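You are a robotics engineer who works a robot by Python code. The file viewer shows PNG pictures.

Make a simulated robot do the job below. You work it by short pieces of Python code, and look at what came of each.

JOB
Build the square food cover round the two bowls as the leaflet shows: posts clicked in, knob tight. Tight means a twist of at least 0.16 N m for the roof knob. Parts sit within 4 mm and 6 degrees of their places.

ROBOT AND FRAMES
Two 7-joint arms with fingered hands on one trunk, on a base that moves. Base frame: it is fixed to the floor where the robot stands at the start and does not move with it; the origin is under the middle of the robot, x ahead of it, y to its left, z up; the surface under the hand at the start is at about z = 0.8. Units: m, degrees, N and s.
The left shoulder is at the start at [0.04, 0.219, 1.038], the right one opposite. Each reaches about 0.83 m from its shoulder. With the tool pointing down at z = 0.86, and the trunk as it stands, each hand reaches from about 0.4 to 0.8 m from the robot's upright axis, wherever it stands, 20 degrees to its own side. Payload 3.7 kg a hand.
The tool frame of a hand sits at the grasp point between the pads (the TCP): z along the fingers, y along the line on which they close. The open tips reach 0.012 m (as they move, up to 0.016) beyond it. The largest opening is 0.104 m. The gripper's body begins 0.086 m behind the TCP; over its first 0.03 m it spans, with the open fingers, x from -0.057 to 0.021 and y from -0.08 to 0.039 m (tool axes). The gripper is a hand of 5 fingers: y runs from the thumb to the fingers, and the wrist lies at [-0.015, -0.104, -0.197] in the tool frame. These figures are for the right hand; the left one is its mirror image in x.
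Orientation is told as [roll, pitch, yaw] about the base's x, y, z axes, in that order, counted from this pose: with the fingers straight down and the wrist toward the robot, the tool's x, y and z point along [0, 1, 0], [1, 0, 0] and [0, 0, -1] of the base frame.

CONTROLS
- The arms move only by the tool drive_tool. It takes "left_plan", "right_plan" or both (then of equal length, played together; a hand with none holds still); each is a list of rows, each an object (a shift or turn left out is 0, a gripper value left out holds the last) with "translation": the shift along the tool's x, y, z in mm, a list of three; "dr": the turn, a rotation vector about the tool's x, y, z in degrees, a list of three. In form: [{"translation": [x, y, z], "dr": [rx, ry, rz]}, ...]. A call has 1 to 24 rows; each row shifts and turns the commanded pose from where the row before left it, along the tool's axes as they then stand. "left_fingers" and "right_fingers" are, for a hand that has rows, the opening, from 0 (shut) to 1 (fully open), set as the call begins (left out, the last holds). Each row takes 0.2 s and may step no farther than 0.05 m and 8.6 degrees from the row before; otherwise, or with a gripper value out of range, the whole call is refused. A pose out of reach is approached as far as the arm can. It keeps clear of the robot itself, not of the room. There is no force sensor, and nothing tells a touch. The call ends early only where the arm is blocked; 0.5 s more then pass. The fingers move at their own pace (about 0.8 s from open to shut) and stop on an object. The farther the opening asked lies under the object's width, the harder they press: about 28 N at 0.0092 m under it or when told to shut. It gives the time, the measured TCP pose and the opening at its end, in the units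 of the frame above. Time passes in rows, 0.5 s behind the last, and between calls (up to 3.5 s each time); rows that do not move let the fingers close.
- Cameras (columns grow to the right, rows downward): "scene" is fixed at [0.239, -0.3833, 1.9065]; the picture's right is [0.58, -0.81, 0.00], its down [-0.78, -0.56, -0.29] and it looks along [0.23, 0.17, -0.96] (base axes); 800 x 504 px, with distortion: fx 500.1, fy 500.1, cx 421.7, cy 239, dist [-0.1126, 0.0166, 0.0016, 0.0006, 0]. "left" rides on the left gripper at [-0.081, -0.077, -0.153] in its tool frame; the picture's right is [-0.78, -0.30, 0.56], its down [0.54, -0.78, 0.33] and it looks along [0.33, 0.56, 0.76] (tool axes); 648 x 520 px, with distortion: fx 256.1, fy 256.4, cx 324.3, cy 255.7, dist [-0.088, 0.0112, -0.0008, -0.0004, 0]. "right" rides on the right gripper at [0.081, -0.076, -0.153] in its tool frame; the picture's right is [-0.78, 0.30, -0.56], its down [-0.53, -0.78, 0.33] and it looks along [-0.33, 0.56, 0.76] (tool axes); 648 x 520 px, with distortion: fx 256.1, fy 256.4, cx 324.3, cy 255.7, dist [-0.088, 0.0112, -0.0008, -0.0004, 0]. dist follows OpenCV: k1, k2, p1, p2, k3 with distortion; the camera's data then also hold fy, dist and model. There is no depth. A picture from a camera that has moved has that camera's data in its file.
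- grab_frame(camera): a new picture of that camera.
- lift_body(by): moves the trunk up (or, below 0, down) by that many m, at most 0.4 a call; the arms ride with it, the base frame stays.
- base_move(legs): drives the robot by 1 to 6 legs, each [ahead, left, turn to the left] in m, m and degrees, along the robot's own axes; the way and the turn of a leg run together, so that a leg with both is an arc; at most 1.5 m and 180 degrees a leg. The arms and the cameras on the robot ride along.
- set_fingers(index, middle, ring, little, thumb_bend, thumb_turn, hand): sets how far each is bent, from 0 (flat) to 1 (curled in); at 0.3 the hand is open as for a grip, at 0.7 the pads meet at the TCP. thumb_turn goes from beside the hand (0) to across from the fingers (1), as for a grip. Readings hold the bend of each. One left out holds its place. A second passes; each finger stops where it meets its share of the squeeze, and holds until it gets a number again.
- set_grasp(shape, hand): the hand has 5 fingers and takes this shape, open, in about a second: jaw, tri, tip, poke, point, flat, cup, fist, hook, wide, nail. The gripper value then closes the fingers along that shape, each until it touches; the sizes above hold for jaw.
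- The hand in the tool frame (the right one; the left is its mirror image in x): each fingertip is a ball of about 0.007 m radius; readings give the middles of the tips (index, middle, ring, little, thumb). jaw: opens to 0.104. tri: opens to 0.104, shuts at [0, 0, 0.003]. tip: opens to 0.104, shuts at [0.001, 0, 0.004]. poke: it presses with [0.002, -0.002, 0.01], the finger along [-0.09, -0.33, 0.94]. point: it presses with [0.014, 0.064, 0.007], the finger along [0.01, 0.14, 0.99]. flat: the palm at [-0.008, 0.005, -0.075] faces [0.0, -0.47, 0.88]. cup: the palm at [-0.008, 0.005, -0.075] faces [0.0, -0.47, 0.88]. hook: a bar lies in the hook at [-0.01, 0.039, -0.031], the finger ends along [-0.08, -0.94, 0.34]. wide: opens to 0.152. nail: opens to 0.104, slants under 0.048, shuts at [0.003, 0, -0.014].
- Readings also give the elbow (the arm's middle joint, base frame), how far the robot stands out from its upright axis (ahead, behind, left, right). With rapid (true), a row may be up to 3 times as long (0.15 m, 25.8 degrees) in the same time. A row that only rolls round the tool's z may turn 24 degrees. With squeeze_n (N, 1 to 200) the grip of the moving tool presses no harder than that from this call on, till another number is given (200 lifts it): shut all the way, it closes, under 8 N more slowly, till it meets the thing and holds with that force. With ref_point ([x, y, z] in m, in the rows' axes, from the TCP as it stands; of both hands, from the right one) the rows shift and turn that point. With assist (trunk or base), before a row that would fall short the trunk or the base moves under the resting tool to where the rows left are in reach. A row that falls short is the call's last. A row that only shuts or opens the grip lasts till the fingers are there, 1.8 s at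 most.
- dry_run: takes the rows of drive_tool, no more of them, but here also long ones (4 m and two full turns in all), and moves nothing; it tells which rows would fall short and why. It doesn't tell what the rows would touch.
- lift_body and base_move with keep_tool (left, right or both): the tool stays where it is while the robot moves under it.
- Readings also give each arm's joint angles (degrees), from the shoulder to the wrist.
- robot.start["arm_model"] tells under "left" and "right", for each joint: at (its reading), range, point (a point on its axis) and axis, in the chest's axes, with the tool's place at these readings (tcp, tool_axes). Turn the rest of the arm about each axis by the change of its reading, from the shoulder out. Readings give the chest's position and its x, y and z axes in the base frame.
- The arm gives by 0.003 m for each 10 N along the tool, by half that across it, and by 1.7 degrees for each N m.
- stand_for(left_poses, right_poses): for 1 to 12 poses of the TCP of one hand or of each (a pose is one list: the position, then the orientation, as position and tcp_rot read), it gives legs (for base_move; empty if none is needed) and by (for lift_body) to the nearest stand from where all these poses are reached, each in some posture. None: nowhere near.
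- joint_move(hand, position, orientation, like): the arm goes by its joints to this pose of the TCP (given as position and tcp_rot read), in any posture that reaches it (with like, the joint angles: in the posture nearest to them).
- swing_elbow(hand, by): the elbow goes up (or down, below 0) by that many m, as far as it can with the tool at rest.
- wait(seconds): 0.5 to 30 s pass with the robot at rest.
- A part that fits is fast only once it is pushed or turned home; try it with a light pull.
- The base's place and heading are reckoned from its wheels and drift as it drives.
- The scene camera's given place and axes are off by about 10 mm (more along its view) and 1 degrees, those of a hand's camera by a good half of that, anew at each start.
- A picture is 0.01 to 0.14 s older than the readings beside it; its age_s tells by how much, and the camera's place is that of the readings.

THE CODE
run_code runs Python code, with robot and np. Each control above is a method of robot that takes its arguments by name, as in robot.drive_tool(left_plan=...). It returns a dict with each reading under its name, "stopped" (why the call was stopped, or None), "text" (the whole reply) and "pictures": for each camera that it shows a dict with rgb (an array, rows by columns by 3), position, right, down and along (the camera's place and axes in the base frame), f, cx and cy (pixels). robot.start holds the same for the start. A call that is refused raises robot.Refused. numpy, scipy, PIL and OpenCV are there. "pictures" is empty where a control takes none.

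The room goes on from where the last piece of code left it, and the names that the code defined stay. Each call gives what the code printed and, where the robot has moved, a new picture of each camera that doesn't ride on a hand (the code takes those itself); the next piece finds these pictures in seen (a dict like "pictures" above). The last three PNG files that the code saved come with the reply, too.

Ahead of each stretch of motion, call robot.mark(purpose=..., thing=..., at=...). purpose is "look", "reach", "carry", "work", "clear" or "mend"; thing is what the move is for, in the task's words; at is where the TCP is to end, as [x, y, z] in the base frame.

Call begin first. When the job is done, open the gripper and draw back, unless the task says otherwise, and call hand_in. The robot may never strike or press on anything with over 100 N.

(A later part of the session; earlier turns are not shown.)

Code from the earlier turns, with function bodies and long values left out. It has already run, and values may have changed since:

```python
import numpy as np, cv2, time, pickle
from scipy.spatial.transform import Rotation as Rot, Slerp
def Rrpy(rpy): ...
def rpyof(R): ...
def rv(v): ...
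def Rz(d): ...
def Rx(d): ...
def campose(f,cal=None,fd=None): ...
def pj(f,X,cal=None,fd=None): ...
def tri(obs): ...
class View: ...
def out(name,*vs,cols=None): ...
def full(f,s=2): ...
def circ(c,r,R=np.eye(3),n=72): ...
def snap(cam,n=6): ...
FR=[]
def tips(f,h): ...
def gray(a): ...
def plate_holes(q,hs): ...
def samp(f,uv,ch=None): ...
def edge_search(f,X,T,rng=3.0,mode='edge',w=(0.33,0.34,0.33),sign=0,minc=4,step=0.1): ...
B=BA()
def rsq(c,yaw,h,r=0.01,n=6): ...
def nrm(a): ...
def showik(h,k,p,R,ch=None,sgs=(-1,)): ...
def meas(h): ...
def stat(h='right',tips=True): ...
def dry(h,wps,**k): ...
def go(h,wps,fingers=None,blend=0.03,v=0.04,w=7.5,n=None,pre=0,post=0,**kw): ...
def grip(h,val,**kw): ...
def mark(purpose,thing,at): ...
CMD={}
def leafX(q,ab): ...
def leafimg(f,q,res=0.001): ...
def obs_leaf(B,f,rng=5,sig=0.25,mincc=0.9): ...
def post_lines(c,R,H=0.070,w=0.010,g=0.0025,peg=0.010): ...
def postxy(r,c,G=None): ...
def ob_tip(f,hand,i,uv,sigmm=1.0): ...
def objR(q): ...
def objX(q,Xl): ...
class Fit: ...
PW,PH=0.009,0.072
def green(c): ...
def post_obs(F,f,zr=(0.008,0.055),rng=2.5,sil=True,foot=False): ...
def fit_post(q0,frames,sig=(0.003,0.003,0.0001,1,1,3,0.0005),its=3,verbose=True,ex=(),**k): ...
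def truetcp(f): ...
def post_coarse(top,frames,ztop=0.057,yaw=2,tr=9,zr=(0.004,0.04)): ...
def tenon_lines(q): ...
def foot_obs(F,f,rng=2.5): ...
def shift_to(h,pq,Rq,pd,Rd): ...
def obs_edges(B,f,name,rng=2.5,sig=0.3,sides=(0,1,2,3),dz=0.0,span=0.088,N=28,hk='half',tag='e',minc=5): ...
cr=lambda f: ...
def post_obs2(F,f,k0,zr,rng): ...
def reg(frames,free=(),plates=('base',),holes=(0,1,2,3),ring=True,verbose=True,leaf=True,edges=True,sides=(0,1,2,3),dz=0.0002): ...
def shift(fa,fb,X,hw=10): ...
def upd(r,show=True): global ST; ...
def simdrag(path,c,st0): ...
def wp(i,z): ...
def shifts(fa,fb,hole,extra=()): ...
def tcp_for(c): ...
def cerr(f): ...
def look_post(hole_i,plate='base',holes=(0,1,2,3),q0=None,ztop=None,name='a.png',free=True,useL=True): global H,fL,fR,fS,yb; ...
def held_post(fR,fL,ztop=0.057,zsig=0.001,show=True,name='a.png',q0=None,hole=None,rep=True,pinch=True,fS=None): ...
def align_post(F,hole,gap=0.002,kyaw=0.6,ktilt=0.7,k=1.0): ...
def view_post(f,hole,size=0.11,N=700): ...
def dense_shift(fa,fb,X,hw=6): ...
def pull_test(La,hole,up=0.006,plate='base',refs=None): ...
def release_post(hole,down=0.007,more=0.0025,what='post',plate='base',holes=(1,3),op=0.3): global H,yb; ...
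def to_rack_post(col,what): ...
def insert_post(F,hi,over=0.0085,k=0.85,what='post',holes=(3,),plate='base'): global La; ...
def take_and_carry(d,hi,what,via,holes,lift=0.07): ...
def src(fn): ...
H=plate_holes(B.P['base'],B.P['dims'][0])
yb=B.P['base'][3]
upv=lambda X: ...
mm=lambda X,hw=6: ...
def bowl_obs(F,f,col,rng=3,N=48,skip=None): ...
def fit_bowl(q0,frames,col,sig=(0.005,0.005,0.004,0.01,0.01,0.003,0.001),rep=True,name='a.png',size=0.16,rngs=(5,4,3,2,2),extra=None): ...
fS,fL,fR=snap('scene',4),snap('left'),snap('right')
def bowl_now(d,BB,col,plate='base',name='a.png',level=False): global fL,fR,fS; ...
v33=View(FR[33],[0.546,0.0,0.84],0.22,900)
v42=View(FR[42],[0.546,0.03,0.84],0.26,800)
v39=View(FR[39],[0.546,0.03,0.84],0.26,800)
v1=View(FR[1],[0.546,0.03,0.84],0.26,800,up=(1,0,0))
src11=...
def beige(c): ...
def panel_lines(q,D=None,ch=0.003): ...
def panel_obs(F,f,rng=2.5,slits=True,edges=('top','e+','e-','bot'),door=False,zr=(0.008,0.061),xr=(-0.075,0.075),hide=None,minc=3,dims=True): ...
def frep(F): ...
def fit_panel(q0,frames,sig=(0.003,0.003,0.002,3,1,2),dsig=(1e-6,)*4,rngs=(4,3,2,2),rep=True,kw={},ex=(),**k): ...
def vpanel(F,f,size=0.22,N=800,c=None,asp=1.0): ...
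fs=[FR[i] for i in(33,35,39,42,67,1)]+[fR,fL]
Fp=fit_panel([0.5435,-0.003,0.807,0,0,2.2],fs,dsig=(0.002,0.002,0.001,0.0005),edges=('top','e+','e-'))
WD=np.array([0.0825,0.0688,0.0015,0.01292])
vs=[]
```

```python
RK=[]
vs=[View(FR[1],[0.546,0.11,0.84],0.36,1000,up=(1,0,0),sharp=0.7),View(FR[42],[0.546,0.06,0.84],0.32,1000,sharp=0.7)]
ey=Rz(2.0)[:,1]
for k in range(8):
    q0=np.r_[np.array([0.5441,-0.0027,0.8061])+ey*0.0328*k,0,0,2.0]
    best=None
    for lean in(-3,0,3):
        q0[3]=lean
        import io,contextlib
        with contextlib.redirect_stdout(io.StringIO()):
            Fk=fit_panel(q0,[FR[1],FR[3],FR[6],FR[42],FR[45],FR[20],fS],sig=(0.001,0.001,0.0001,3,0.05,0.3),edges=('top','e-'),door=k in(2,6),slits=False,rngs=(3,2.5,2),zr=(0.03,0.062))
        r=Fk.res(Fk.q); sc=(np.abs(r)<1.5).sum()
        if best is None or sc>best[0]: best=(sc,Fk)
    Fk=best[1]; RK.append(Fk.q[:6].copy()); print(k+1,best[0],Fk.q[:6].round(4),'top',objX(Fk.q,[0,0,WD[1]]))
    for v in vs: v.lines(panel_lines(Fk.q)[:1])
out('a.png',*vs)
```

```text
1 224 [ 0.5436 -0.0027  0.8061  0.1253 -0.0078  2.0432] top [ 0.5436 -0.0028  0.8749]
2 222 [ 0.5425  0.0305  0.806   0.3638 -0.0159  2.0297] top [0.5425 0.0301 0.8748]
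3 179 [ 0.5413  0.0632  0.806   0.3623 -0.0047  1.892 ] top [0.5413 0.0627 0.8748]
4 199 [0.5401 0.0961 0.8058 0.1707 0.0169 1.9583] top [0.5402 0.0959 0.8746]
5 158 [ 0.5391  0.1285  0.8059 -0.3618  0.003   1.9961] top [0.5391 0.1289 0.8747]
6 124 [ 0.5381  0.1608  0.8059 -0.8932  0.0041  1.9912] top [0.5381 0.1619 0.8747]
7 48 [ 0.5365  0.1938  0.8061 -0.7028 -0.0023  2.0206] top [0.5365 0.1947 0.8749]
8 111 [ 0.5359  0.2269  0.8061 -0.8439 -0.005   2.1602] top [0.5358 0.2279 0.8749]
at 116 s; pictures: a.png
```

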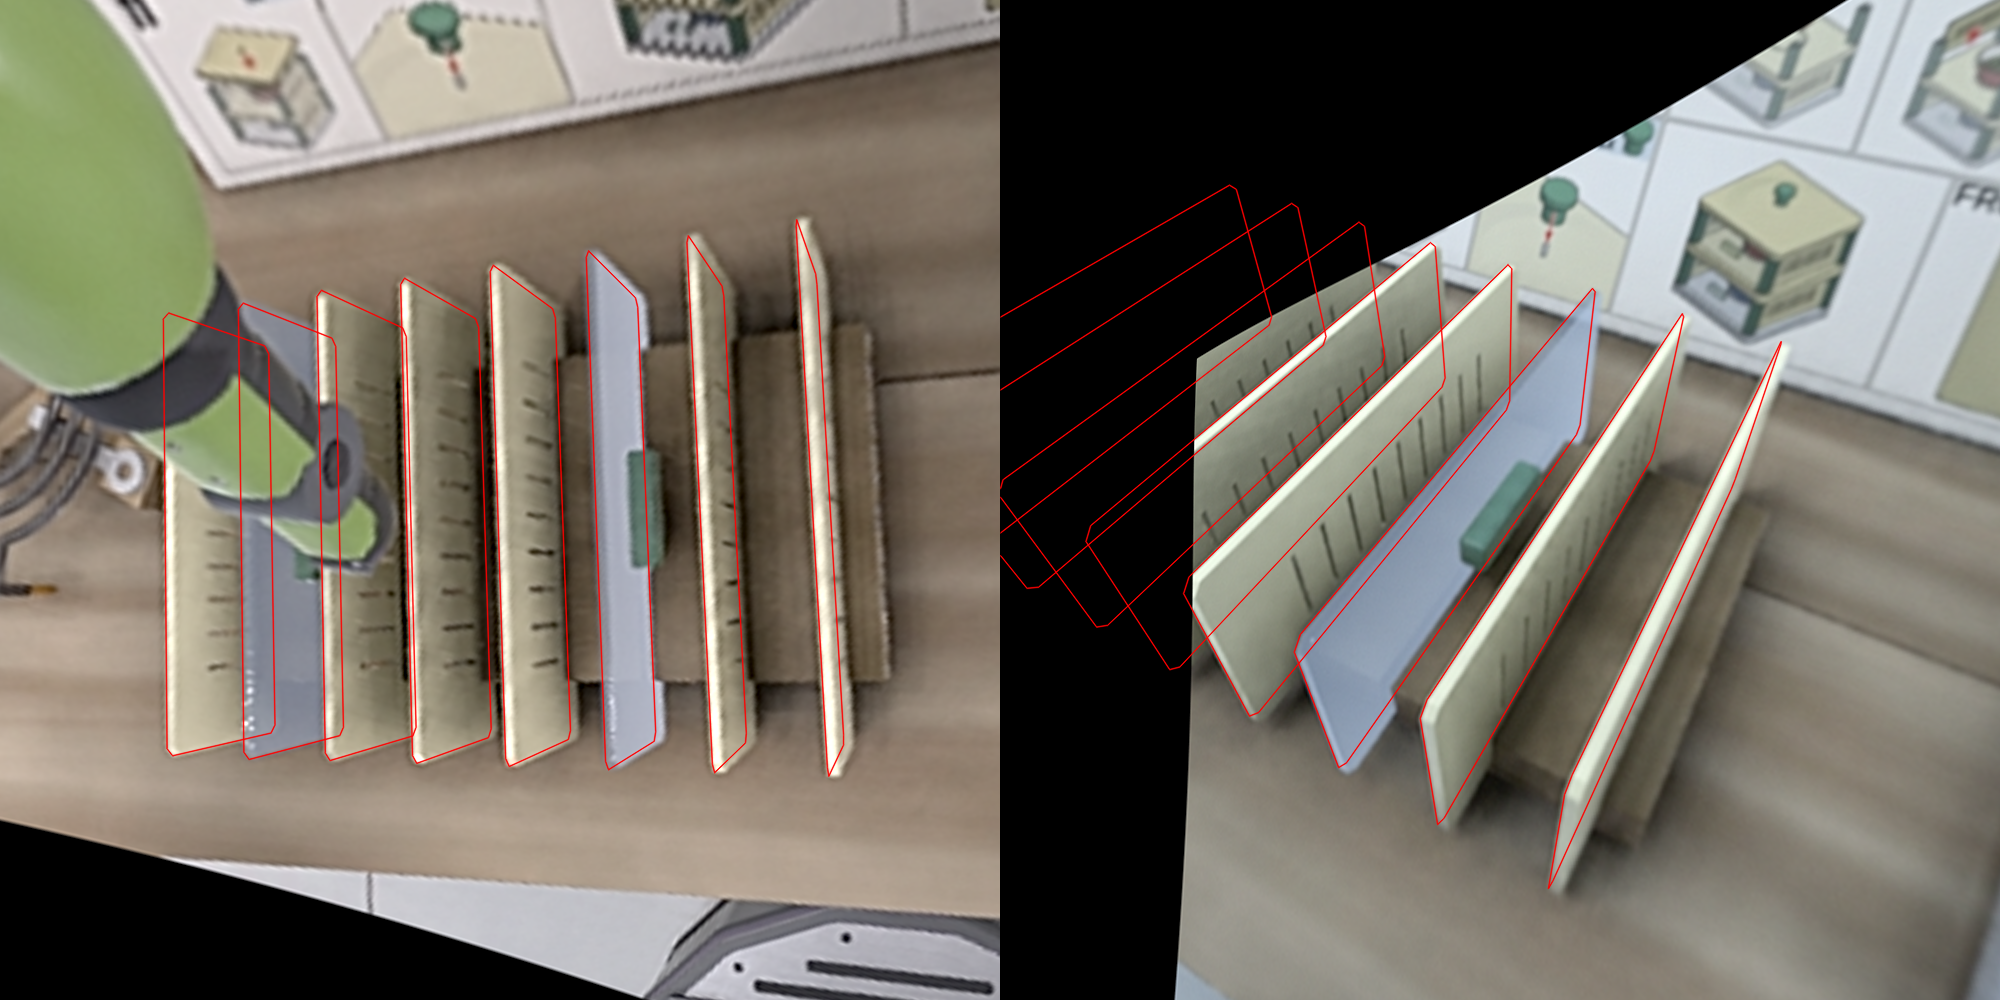

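```python
Rw=Rrpy([0,0,92]); top=objX(RK[0],[0,0,WD[1]])
hovw=top+[0,0,0.024]
for k,(p_,R_) in {'w1':(top,Rw),'w1up':(top+[0,0,0.1],Rw),'right':(np.r_[(H[1]+H[3])[:2]/2,0.88],Rrpy([0,0,94.5])),'rightup':(np.r_[(H[1]+H[3])[:2]/2,0.97],Rrpy([0,0,94.5])),'w8':(objX(RK[7],[0,0,WD[1]]),Rw),'w8up':(objX(RK[7],[0,0,0.23]),Rw)}.items(): showik('right',k,p_,R_)
p0,Rc_=CMD['right']
d1=dry('right',[(p0+[0,0,0.065],Rc_,0.025),(hovw+[0,-0.02,0.025],Rw),(hovw,Rw,0.02)],w=8.3)
```

```text
w1: [-1] psi 0..130 best m54 psi90 q[80, 31, -92, 82, 110, -55, -50]  
w1up: [-1] psi 20..130 best m48 psi90 q[91, 32, -90, 85, 116, -63, -45]  
right: [-1] psi 30..130 best m34 psi90 q[78, 50, -85, 60, 123, -81, -90]  
rightup: [-1] psi 40..120 best m29 psi90 q[91, 52, -90, 63, 127, -86, -84]  
w8: [-1] psi 10..130 best m16 psi80 q[77, -7, -87, 54, 99, -56, -38]  
w8up: [-1] psi 30..130 best m16 psi90 q[97, -7, -86, 55, 113, -65, -33]  
dry 16 every row is in reach
at 116 s; pictures: scene
```

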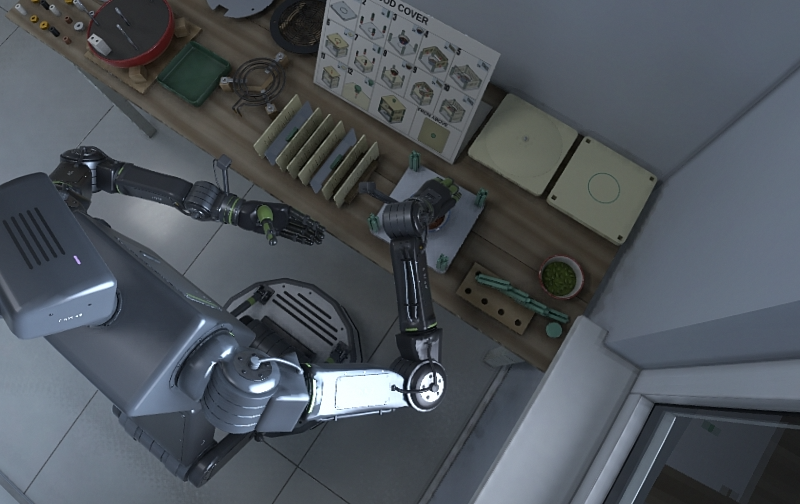

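```python
p0,Rc_=CMD['right']
mark('clear','blue bowl',p0+[0,0,0.065])
go('right',[(p0+[0,0,0.068],Rc_,0.026)])
mark('reach','first wall',top+[0,0,-0.008])
upd(robot.set_grasp(shape='tri',hand='right')); stat()
go('right',[(hovw+[0,-0.02,0.025],Rw),(hovw,Rw,0.02)],w=8.3,fingers=0.16,blend=0.02); stat()
fS,fL,fR=snap('scene',4),snap('left'),snap('right'); b=reg([fS,fL,fR],holes=(),ring=False)
Fp=fit_panel(RK[0],[fR],sig=(0.003,0.003,0.0003,0.2,0.1,0.5),edges=('top','e+','e-'))
p,R=truetcp(fR); print('top in tool',R.T@(objX(Fp.q,[0,0,WD[1]])-p)*1000,'cmd err',cerr(fR)*1000)
out('a.png',vpanel(Fp,fR,0.22,900).ball(tips(fR,'right')[[0,1,4]]),vpanel(Fp,fL,0.22,900).ball(tips(fR,'right')[[0,1,4]]))
out('b.png',full(fR,1.5),full(fL,1.5))
```

```text
right t=119.1 [ 0.5638 -0.1849  0.9224] [0.1, 1.5, 0.2] err mm [0.3 0.6 0.4] deg [0.1 0.  0.2] gap 0.1015 elb [0.269, -0.3812, 0.9925] q [43, 41, -35, 112, 38, -92, 40] chest [0.0526, 0.0394, 1.1611]
   bend [0.3, 0.3, 0.92, 0.93, 0.3, 0.97] tips [[9.0, 59.2, 3.4], [-9.2, 60.5, 3.5], [-25.2, -7.4, -50.8], [-35.5, -9.1, -56.4], [0.5, -59.1, 3.1]]
right t=122.4 [ 0.5445 -0.0015  0.8984] [0.1, 0.2, 91.9] err mm [ 0.9  1.3 -0.5] deg [-0.2   0.09 -0.1 ] gap 0.0158 elb [0.3477, -0.2811, 1.0045] q [56, 22, -47, 84, 80, -85, -45] chest [0.0519, 0.0393, 1.1625]
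   bend [0.63, 0.64, 0.95, 0.96, 0.64, 1.0] tips [[9.4, 16.3, 4.1], [-8.6, 14.6, 3.4], [-25.1, -6.7, -54.9], [-36.8, -7.6, -60.6], [0.0, -16.3, 3.4]]
136 scene [('e', 20)] fd None
137 left [('e', 40)] fd (array([ 0.6,  0.9, -0.9]), array([0.06, 0.01, 0.06]))
138 right [('e', 0), ('leaf', 0)] fd None
panel [ 0.5451 -0.001   0.8062] [ 0.07 -0.02  1.78] sd [0.09 0.16 0.25] [0.17 0.09 0.15] 
   r138sl n36 0.05±0.26 | r138top n13 -0.11±0.34 | r138e- n12 0.11±0.09
top in tool [-0.6584  0.4771 23.3875] cmd err [ 0.9292  1.3072 -0.5061]
at 122 s; pictures: scene, a.png, b.png
```

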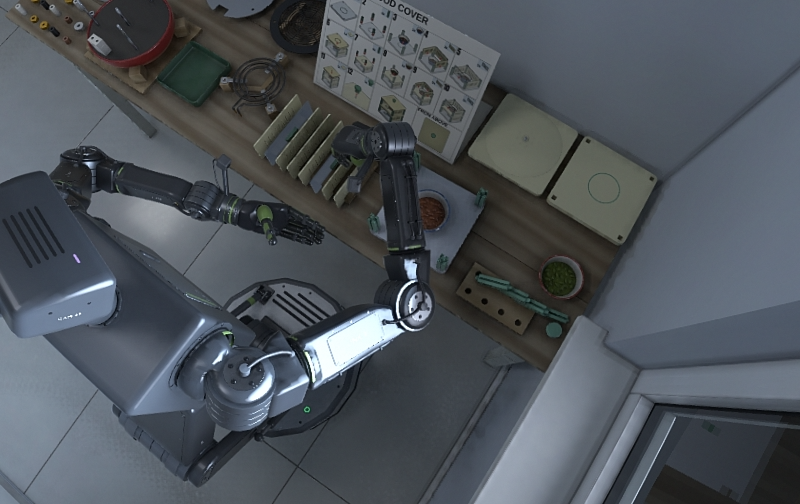

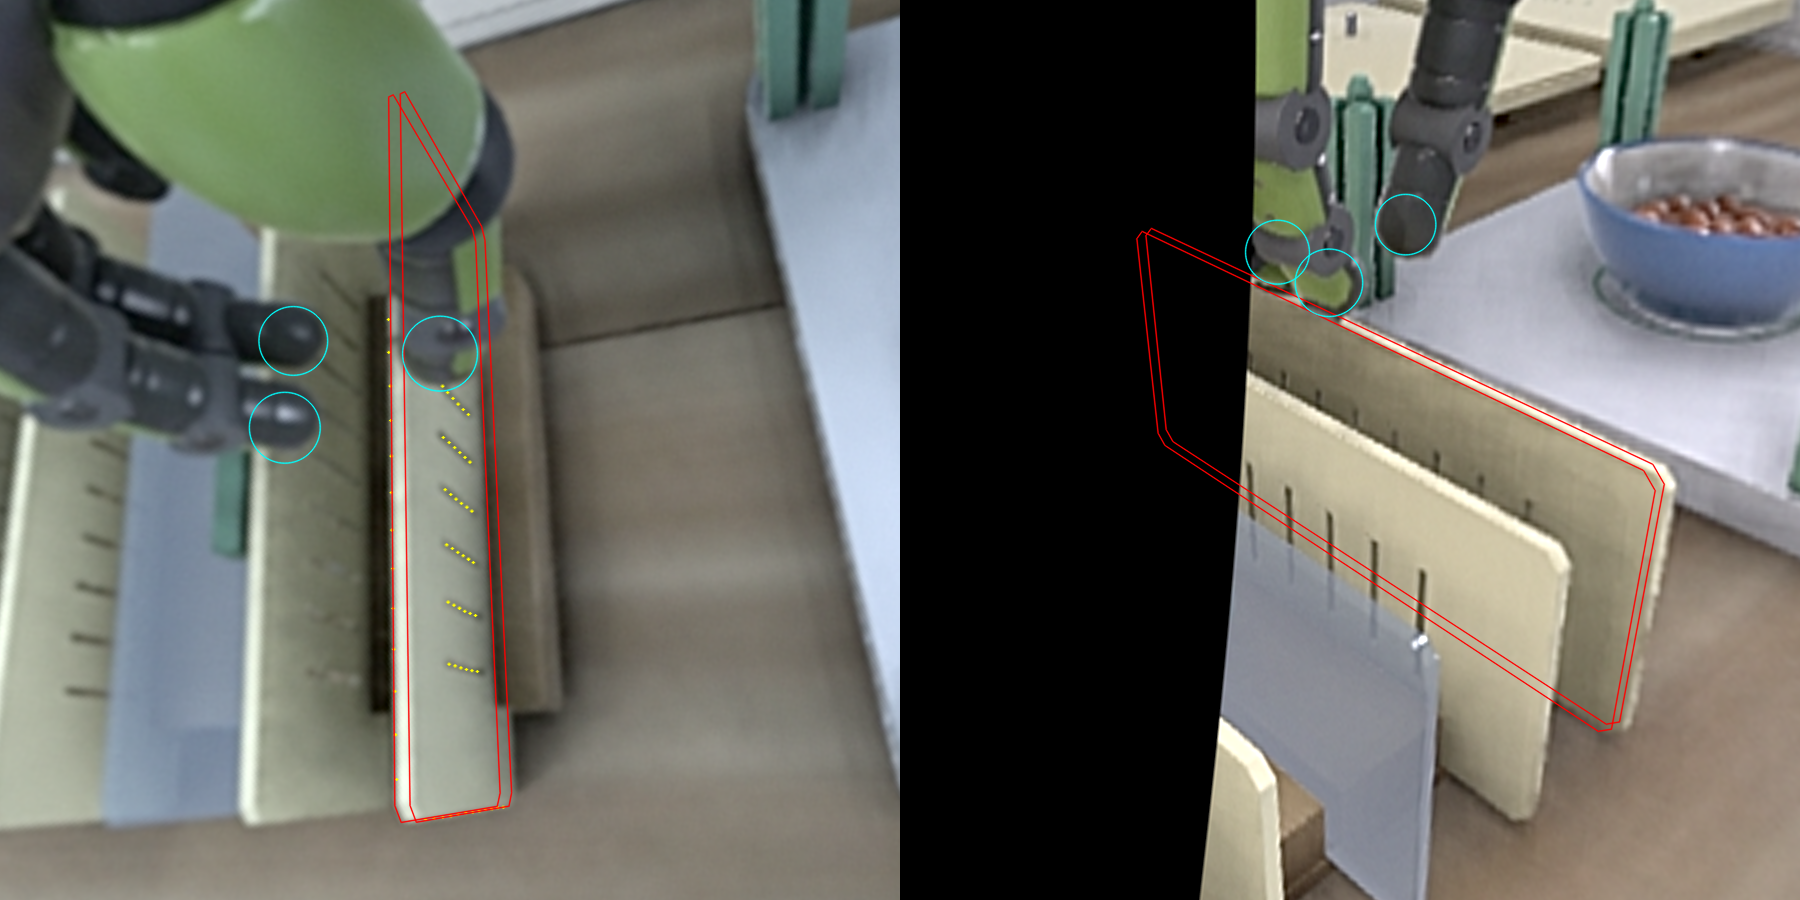

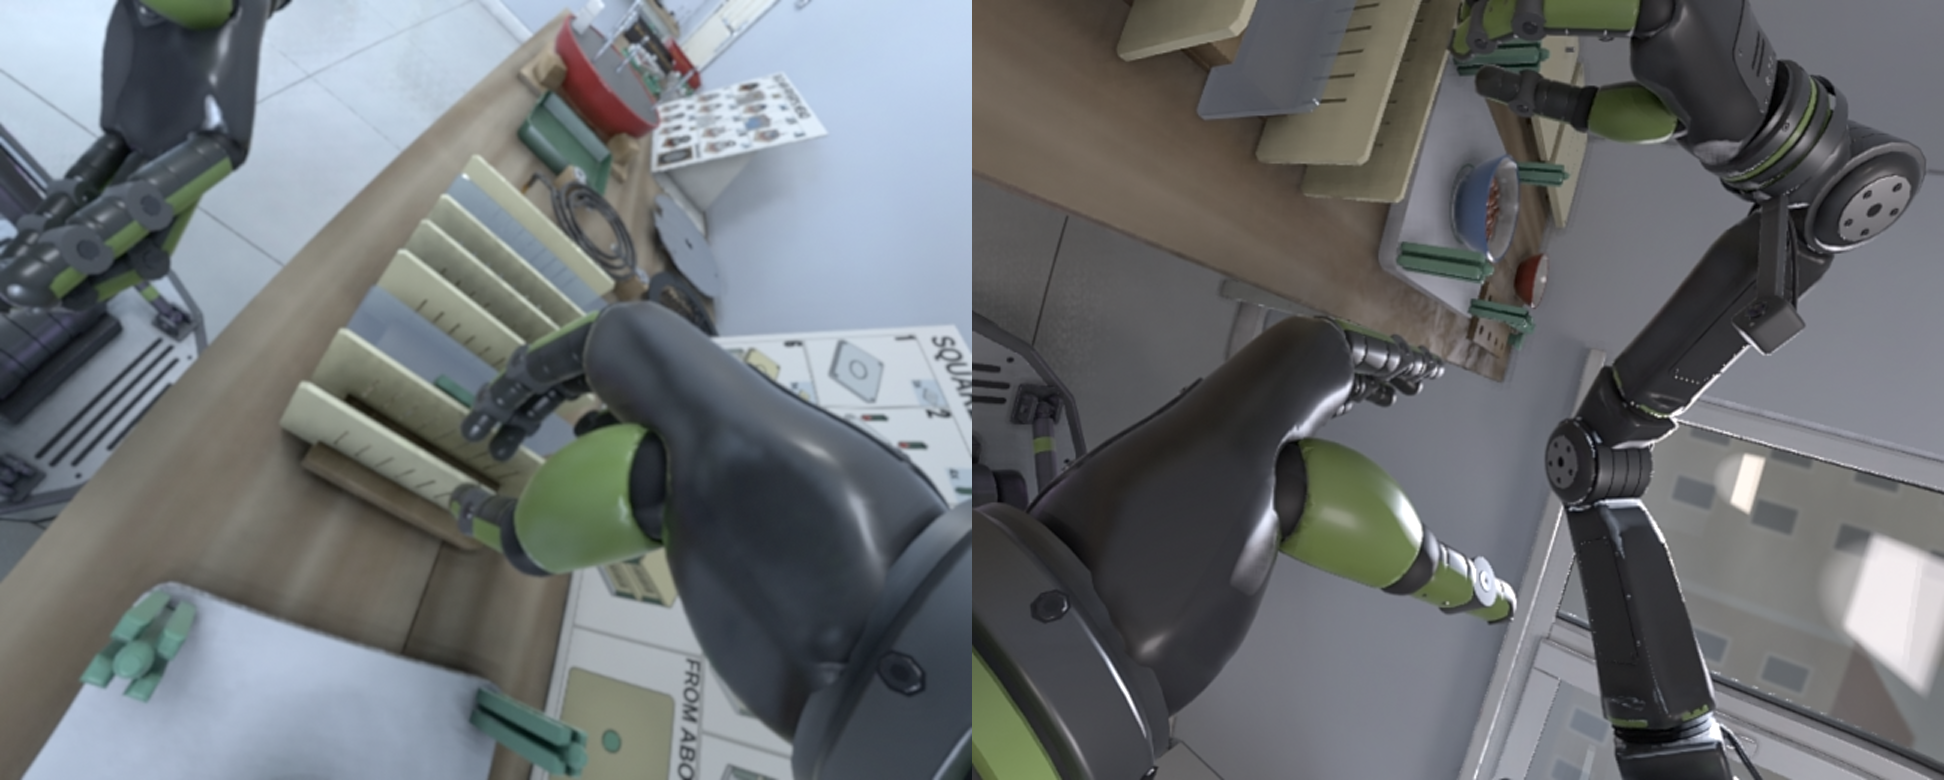

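```python
p0,_=CMD['right']; tgw=p0+[0.0003,0.0003,-0.0316]
go('right',[(tgw,Rw)],v=0.013,fingers=0.125)
grip('right',0.0,squeeze_n=10); stat()
fL,fR=snap('left'),snap('right'); b=reg([fL],holes=(),ring=False,verbose=False)
def hidehand(f,X,h='right',st=None):
    """points of X hidden by the right hand's thumb and body"""
    p=np.array(f['st']['right_position']); R=Rrpy(f['st']['right_tcp_rot']); T=np.array(f['st']['right_fingertips'])
    caps=[(T[4],T[4]+[0,-0.012,-0.03],0.012),(T[4]+[0,-0.012,-0.03],[0.002,-0.03,-0.085],0.021),([-0.015,-0.09,-0.17],[-0.017,0.0,-0.08],0.04),(T[0],T[0]+[0,0.016,-0.03],0.011),(T[1],T[1]+[0,0.016,-0.03],0.011),(T[0]+[0,0.016,-0.03],[0.005,0.012,-0.075],0.013)]
    pos=campose(f)[0]; o=R.T@(pos-p); Xl=(np.asarray(X)-p)@R; hid=np.zeros(len(Xl),bool)
    D=Xl-o; L=np.linalg.norm(D,axis=1); D/=L[:,None]
    for a,b_,r in caps:
        for t in np.linspace(0,1,7):
            c=np.array(a)*(1-t)+np.array(b_)*t-o; s=D@c; hid|=(np.linalg.norm(c-D*s[:,None],axis=1)<r)&(s<L+0.004)
    return hid
Fp=fit_panel(Fp.q,[fR],sig=(0.003,0.003,0.0003,2,0.1,2),edges=('top','e+','e-'),hide=hidehand)
p,R=truetcp(fR); print('top in tool',R.T@(objX(Fp.q,[0,0,WD[1]])-p)*1000,'cmd err',cerr(fR)*1000)
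out('a.png',vpanel(Fp,fR,0.22,900).ball(tips(fR,'right')[[0,1,4]]),vpanel(Fp,fL,0.22,900).ball(tips(fR,'right')[[0,1,4]]))
```

```text
right t=125.1 [ 0.5444 -0.0011  0.8667] [0.1, 0.1, 92.0] err mm [ 0.5  1.4 -0.6] deg [-0.1  0.1 -0. ] gap 0.0 elb [0.3394, -0.281, 0.9934] q [53, 22, -48, 82, 79, -82, -48] chest [0.053, 0.0382, 1.1627]
   bend [0.7, 0.71, 0.99, 1.0, 0.69, 1.0] tips [[7.9, 4.9, 4.3], [-8.9, 4.8, 4.6], [-25.3, -6.5, -61.5], [-35.6, -7.2, -66.7], [0.2, -9.6, 2.1]]
panel [ 0.545  -0.0007  0.8061] [ 2.77 -0.07  1.72] sd [0.09 0.29 0.29] [0.33 0.09 0.24] 
   r140sl n22 -0.05±0.36 | r140top n9 0.01±0.37 | r140e- n12 0.17±0.10
top in tool [-0.4452 -2.9558 -8.0657] cmd err [ 0.5292  1.4072 -0.6061]
at 125 s; pictures: scene, a.png
```

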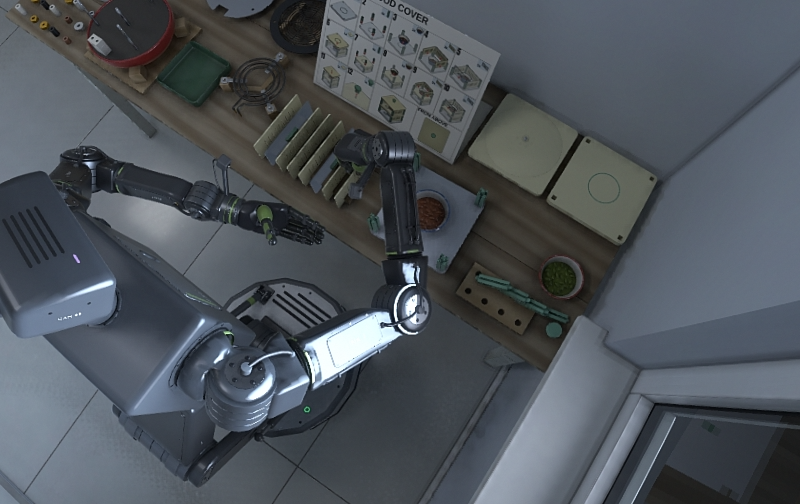

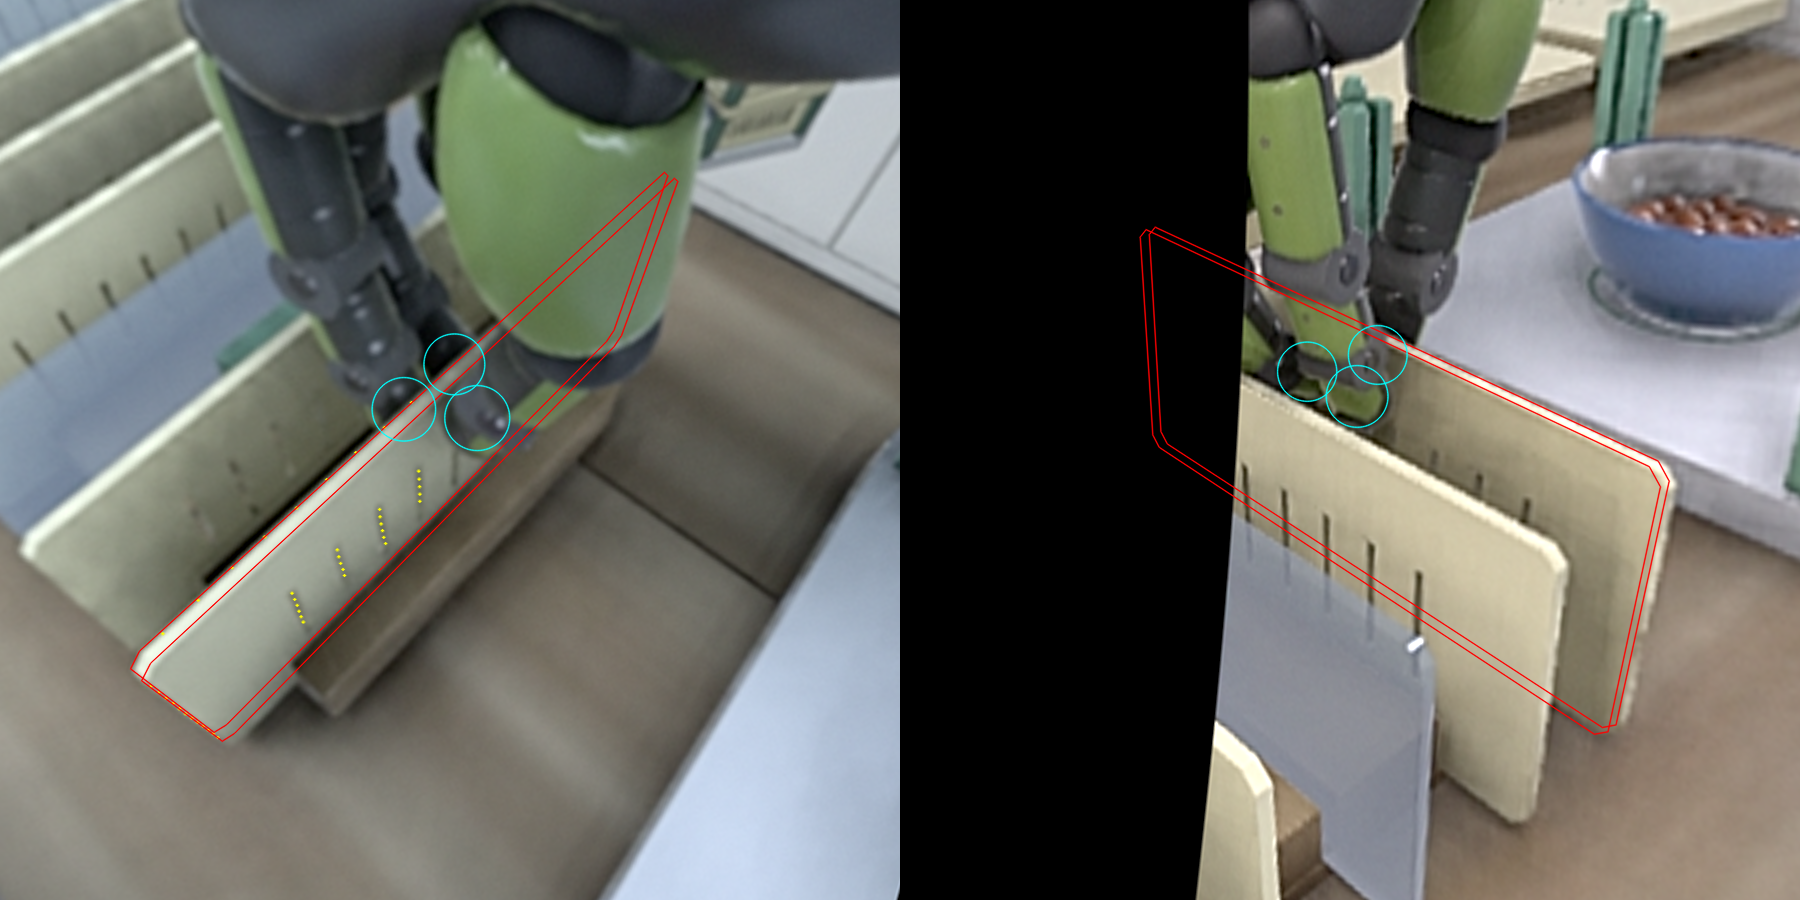

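```python
src12='''
def slot_of(side,plate='base'):
    q=B.P[plate]; a=B.P['dims'][0]
    off,yw={'right':([0,-a,0],0),'left':([0,a,0],0),'back':([a,0,0],-90),'front':([-a,0,0],-90)}[side]
    return np.r_[q[:3]+Rz(q[3])@off,q[3]+yw]
def inhand(F,f):
    p,R=truetcp(f); return R.T@(F.q[:3]-p),R.T@objR(F.q)
def q_from(IH,p,R):
    Rq=R@IH[1]; e=Rot.from_matrix(Rq).as_euler('XYZ',degrees=True); return np.r_[p+R@IH[0],e]
def slot_err(F,S):
    Rs=Rz(S[3]); L=WD[0]
    e=[Rs.T@(objX(F.q,[s*L,0,0])-S[:3])-[s*L,0,PH] for s in(1,-1)]
    rr=np.degrees(Rot.from_matrix(Rs.T@objR(F.q)).as_rotvec())
    print('   bottom corners - groove mouths mm (along,across,up): +end',(e[0]*1000).round(2),' -end',(e[1]*1000).round(2),'lean,tip,yaw',rr.round(2))
    return e,rr
def look_panel(IH,side,plate='base',door=False,name='a.png',leans=(0,),useL=True,sig=(0.002,0.002,0.0015,3,1.5,2),free=True,edges=('top','e+','e-','bot'),**k):
    global fS,fL,fR,H,yb
    fS,fL,fR=snap('scene',4),snap('left'),snap('right'); old=B.P[plate].copy()
    b=reg2([fS,fL,fR],plate,free)
    H=plate_holes(B.P[plate],B.P['dims'][0]); yb=B.P[plate][3]; S=slot_of(side,plate)
    p,R=truetcp(fR); best=None
    for ln in leans:
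        Q=Rx(ln); pin=np.array([0,-0.002,0.003]); q0=q_from((pin+Q@(IH[0]-pin),Q@IH[1]),p,R)
        with contextlib.redirect_stdout(io.StringIO()):
            F=fit_panel(q0,[fR,fL] if useL else [fR],sig=sig,door=door,hide=hideall,edges=edges,**k)
        sc=(np.abs(F.res(F.q))<1.5).sum()
        if best is None or sc>best[0]: best=(sc,F)
    F=best[1]; print('panel',F.q[:3],F.q[3:6].round(2),'sd',(F.sd[:3]*1000).round(2),F.sd[3:6].round(2)); frep(F)
    IH=inhand(F,fR); print('   top in tool',((IH[0]+IH[1]@[0,0,WD[1]])*1000).round(1),'foot',(IH[0]*1000).round(1),'cmd err',(cerr(fR)*1000).round(1))
    slot_err(F,S)
    vs=[vpanel(F,f,0.24,900,c=objX(F.q,[0,0,0.015])) for f in(fR,fL)]
    for v in vs:
        for h_ in H: v.line(rsq(h_+[0,0,PH],yb,PW,0.0001,2),(0,0,255))
    out(name,*vs)
    return F,IH,S
def hideall(f,X): return hidehand(f,X)
'''
import io,contextlib
open('lib12.py','w').write(src12); exec(src12)
IH=inhand(Fp,fR); IH=(np.array([-0.0004,-0.0024,0.0607]),Rw.T@Rz(1.8))
S=slot_of('right'); Rt=Rz(S[3])@IH[1].T; pt=S[:3]+[0,0,PH+0.011]-Rt@IH[0]-[0.0005,0.0014,0]
print(S,rpyof(Rt),pt)
p0,_=CMD['right']; mark('carry','first wall',pt-[0,0,PH+0.011])
go('right',[(p0+[0,0,0.022],Rw,0.011),(np.r_[p0[:2],0.972],Rw,0.03),(np.r_[pt[:2],0.972]+[0,0.008,0],Rt,0.042),(pt,Rt,0.012)],blend=[0.005,0.02,0.008]); stat()
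fS,fL,fR=snap('scene',4),snap('left'),snap('right'); b=reg([fS,fL,fR],holes=(),ring=False)
out('a.png',full(fR,1.5),full(fL,1.5))
```

```text
[ 0.5706 -0.2745  0.8181  4.474 ] [ 0.     0.    94.674] [ 0.5695 -0.2736  0.9603]
right t=128.9 [ 0.5697 -0.2738  0.9609] [-0.2, 0.2, 94.6] err mm [ 0.2 -0.2  0.6] deg [-0.18 -0.22 -0.07] gap 0.0 elb [0.3131, -0.3828, 1.0644] q [62, 42, -34, 65, 93, -106, -77] chest [0.0529, 0.0382, 1.1618]
   bend [0.7, 0.71, 1.0, 1.0, 0.69, 1.0] tips [[8.5, 4.3, 3.7], [-8.9, 4.8, 4.6], [-25.4, -4.4, -65.5], [-35.6, -5.2, -71.6], [0.2, -9.6, 2.1]]
141 scene [('e', 33)] fd None
142 left [('e', 47)] fd (array([ 0.3,  0.2, -0.7]), array([ 0.09, -0.  , -0.  ]))
143 right [('e', 44), ('leaf', 16)] fd (array([-1.1, -1.5, -0. ]), array([ 0.04,  0.06, -0.16]))
at 129 s; pictures: scene, a.png
```

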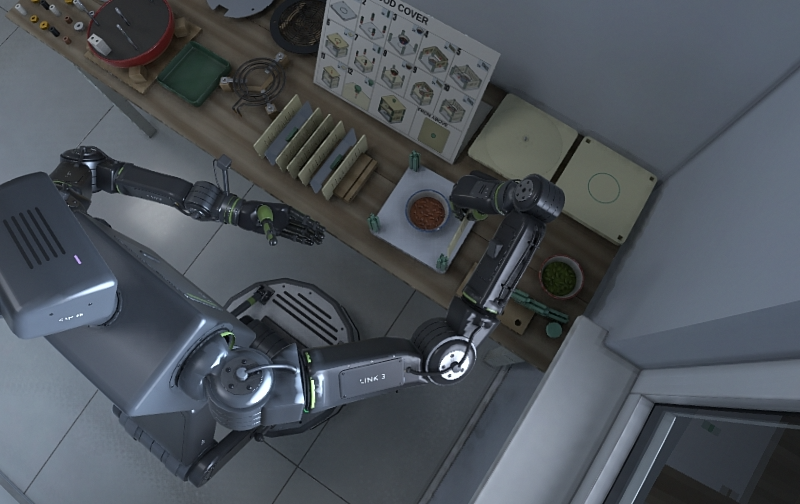

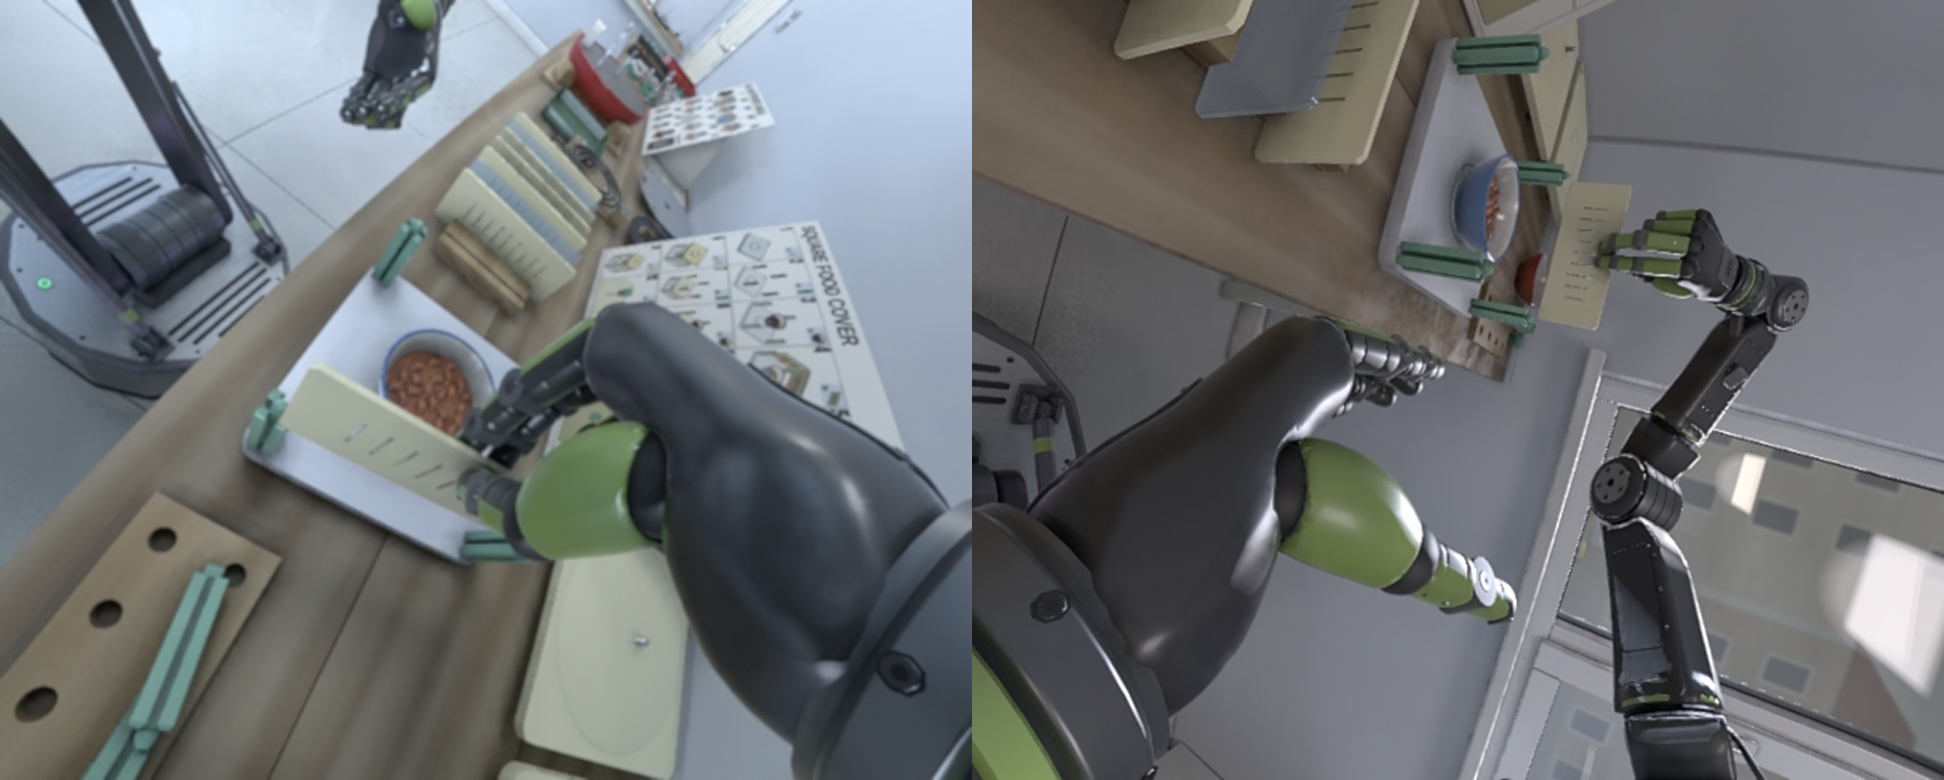

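```python
def reg2(frames,plate='base',free=True):
    return reg(frames,free=(plate,) if free else (),plates=(plate,),holes=(),ring=False,verbose=False)
Fp,IH1,S=look_panel(IH,'right',leans=(-6,-3,0,3,6)); print(B.P['base'])
def zoomends(F,S,name='b.png',fs=None,size=0.05):
    vs=[]
    for f in fs or (fR,fL):
        for s in(1,-1):
            c=S[:3]+Rz(S[3])@[s*0.083,0,PH+0.002]
            v=View(f,c,size,600,sharp=0.8,up=(1,0,0) if nrm(campose(f)[0]-c)[2]>0.9 else (0,0,1)).lines(panel_lines(F.q))
            hc=S[:3]+Rz(S[3])@[s*0.087,0,PH]; v.line(rsq(hc,S[3],PW,0.0001,2),(0,0,255)).line(circ(hc+[0,0,0.008],0.002),(0,0,255)); vs.append(v)
    out(name,*vs,cols=2)
zoomends(Fp,S)
```

```text
panel [ 0.57   -0.2799  0.8988] [-4.06 -0.21  7.05] sd [0.11 0.11 0.15] [0.13 0.15 0.14]
   r146sl n16 -0.15±0.21 | r146top n9 0.05±0.25 | r146e- n12 0.22±0.12 | r146bot n12 0.21±0.20 | l145sl n48 -0.11±0.36 | l145top n14 0.47±0.66 | l145e+ n11 0.30±0.10 | l145e- n12 0.09±0.14 | l145bot n16 0.11±0.44
   top in tool [-1.1  0.2 -6.6] foot [-0.7 -4.5 62. ] cmd err [-0.8 -1.7  0.6]
   bottom corners - groove mouths mm (along,across,up): +end [-1.19 -1.54  9.85]  -end [-1.02 -8.98 10.67] lean,tip,yaw [-4.06  0.2   2.59]
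[ 0.5639 -0.1879  0.8181  4.4585]
at 129 s; pictures: a.png, b.png
```

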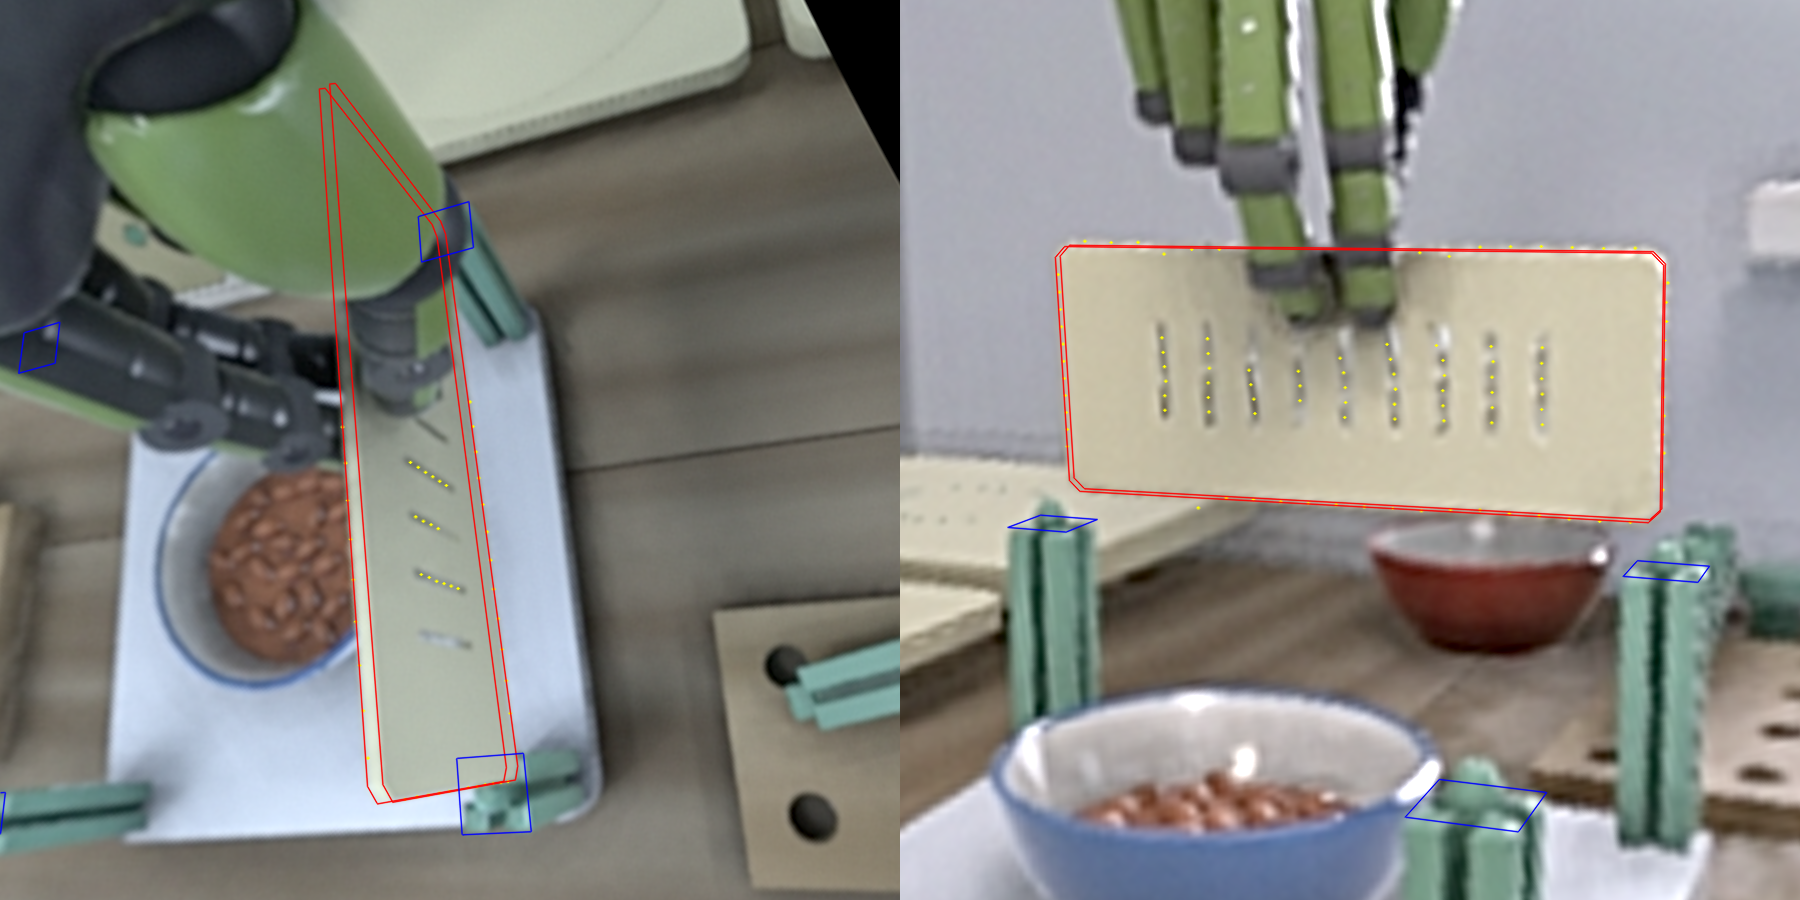

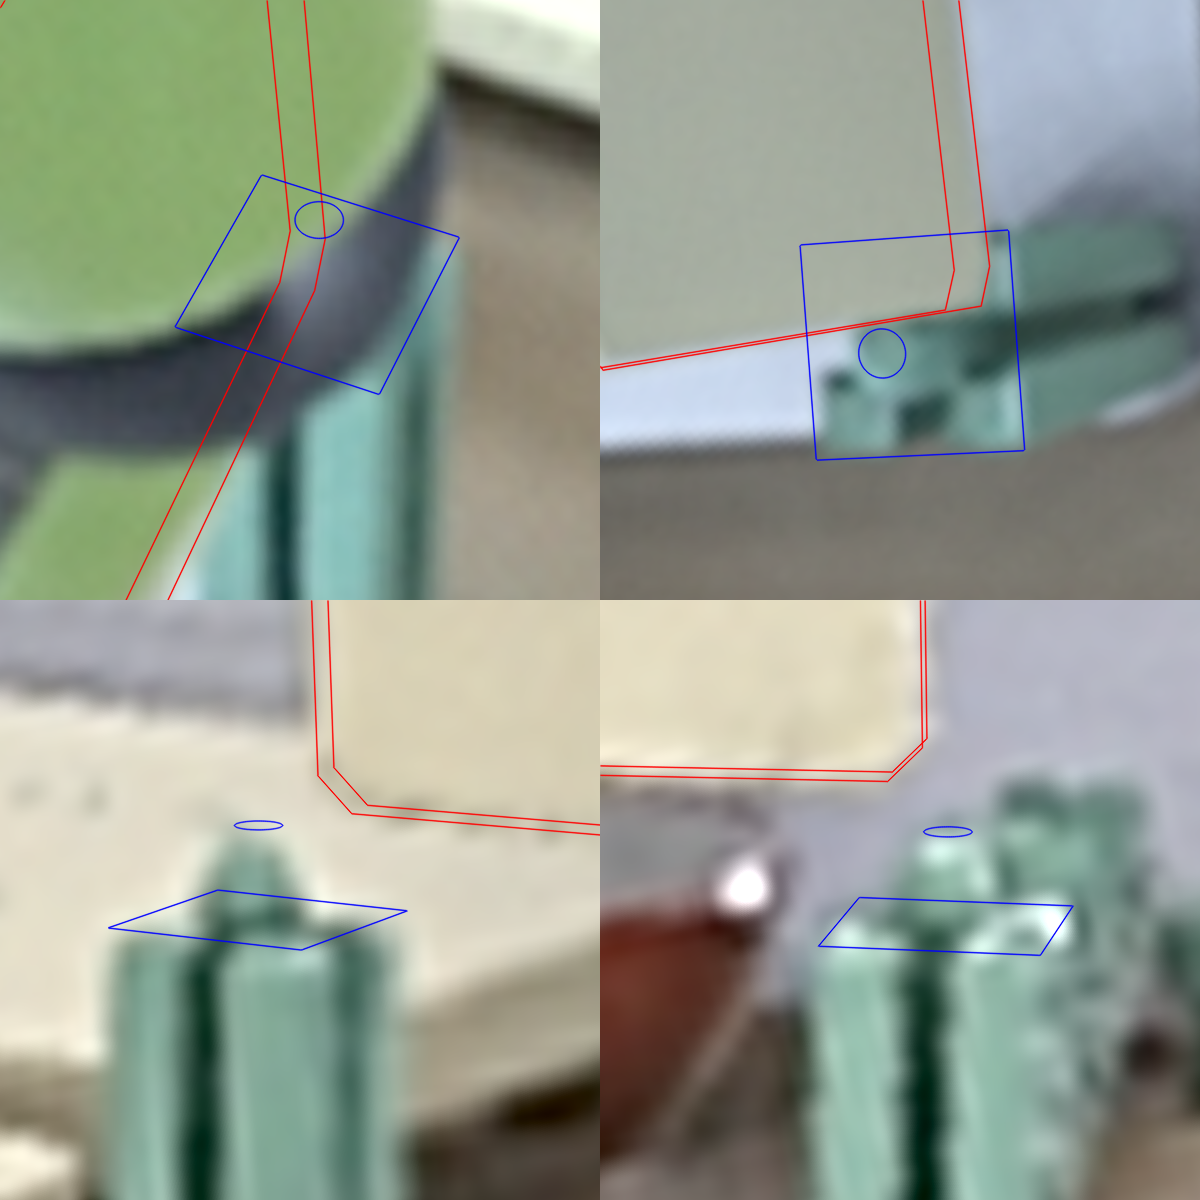

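```python
def align_panel(F,S,gap,k=1.0,kr=1.0,n=None):
    Rq=objR(F.q); Rd=Rz(S[3]); D=Rot.from_matrix(Rd@Rq.T).as_rotvec(); Rd=rv(D*kr)@Rq
    goal=S[:3]+[0,0,PH+gap]; goal=F.q[:3]+(goal-F.q[:3])*[k,k,1]
    return shift_to('right',F.q[:3],Rq,goal,Rd)
p1,R1=align_panel(Fp,S,0.005)
print(p1-CMD['right'][0],rpyof(R1))
go('right',[(p1,R1)],n=2,post=1); stat()
Fp,IH1,S=look_panel(IH1,'right'); zoomends(Fp,S)
```

```text
[ 0.001  0.001 -0.005] [-0.119  -4.0615 92.0828]
right t=129.7 [ 0.5709 -0.2734  0.9569] [0.0, -4.1, 92.1] err mm [ 0.4 -0.8  1.6] deg [0.03 0.12 0.03] gap 0.0 elb [0.3082, -0.3891, 1.0642] q [62, 44, -35, 63, 97, -103, -76] chest [0.0518, 0.0388, 1.1598]
   bend [0.7, 0.71, 1.0, 1.0, 0.69, 1.0] tips [[8.2, 3.9, 3.7], [-8.9, 4.8, 4.6], [-25.7, -4.2, -65.4], [-35.6, -5.2, -71.6], [0.2, -9.6, 2.1]]
panel [ 0.5718 -0.2746  0.8938] [-0.05 -0.95  3.12] sd [0.11 0.13 0.15] [0.15 0.15 0.13]
   r149sl n21 -0.16±0.36 | r149top n9 0.22±0.29 | r149e- n12 0.13±0.22 | r149bot n9 0.24±0.14 | l148sl n52 -0.12±0.18 | l148top n14 0.48±0.58 | l148e+ n11 0.18±0.11 | l148e- n12 -0.20±0.27 | l148bot n15 0.19±0.29
   top in tool [-1.2 -0.1 -5.2] foot [-2.4 -5.1 63.4] cmd err [-1.1 -1.5  2.1]
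   bottom corners - groove mouths mm (along,across,up): +end [ 1.07 -2.02  6.66]  -end [1.14 1.84 3.93] lean,tip,yaw [-0.11 -0.95 -1.34]
at 130 s; pictures: scene, a.png, b.png
```

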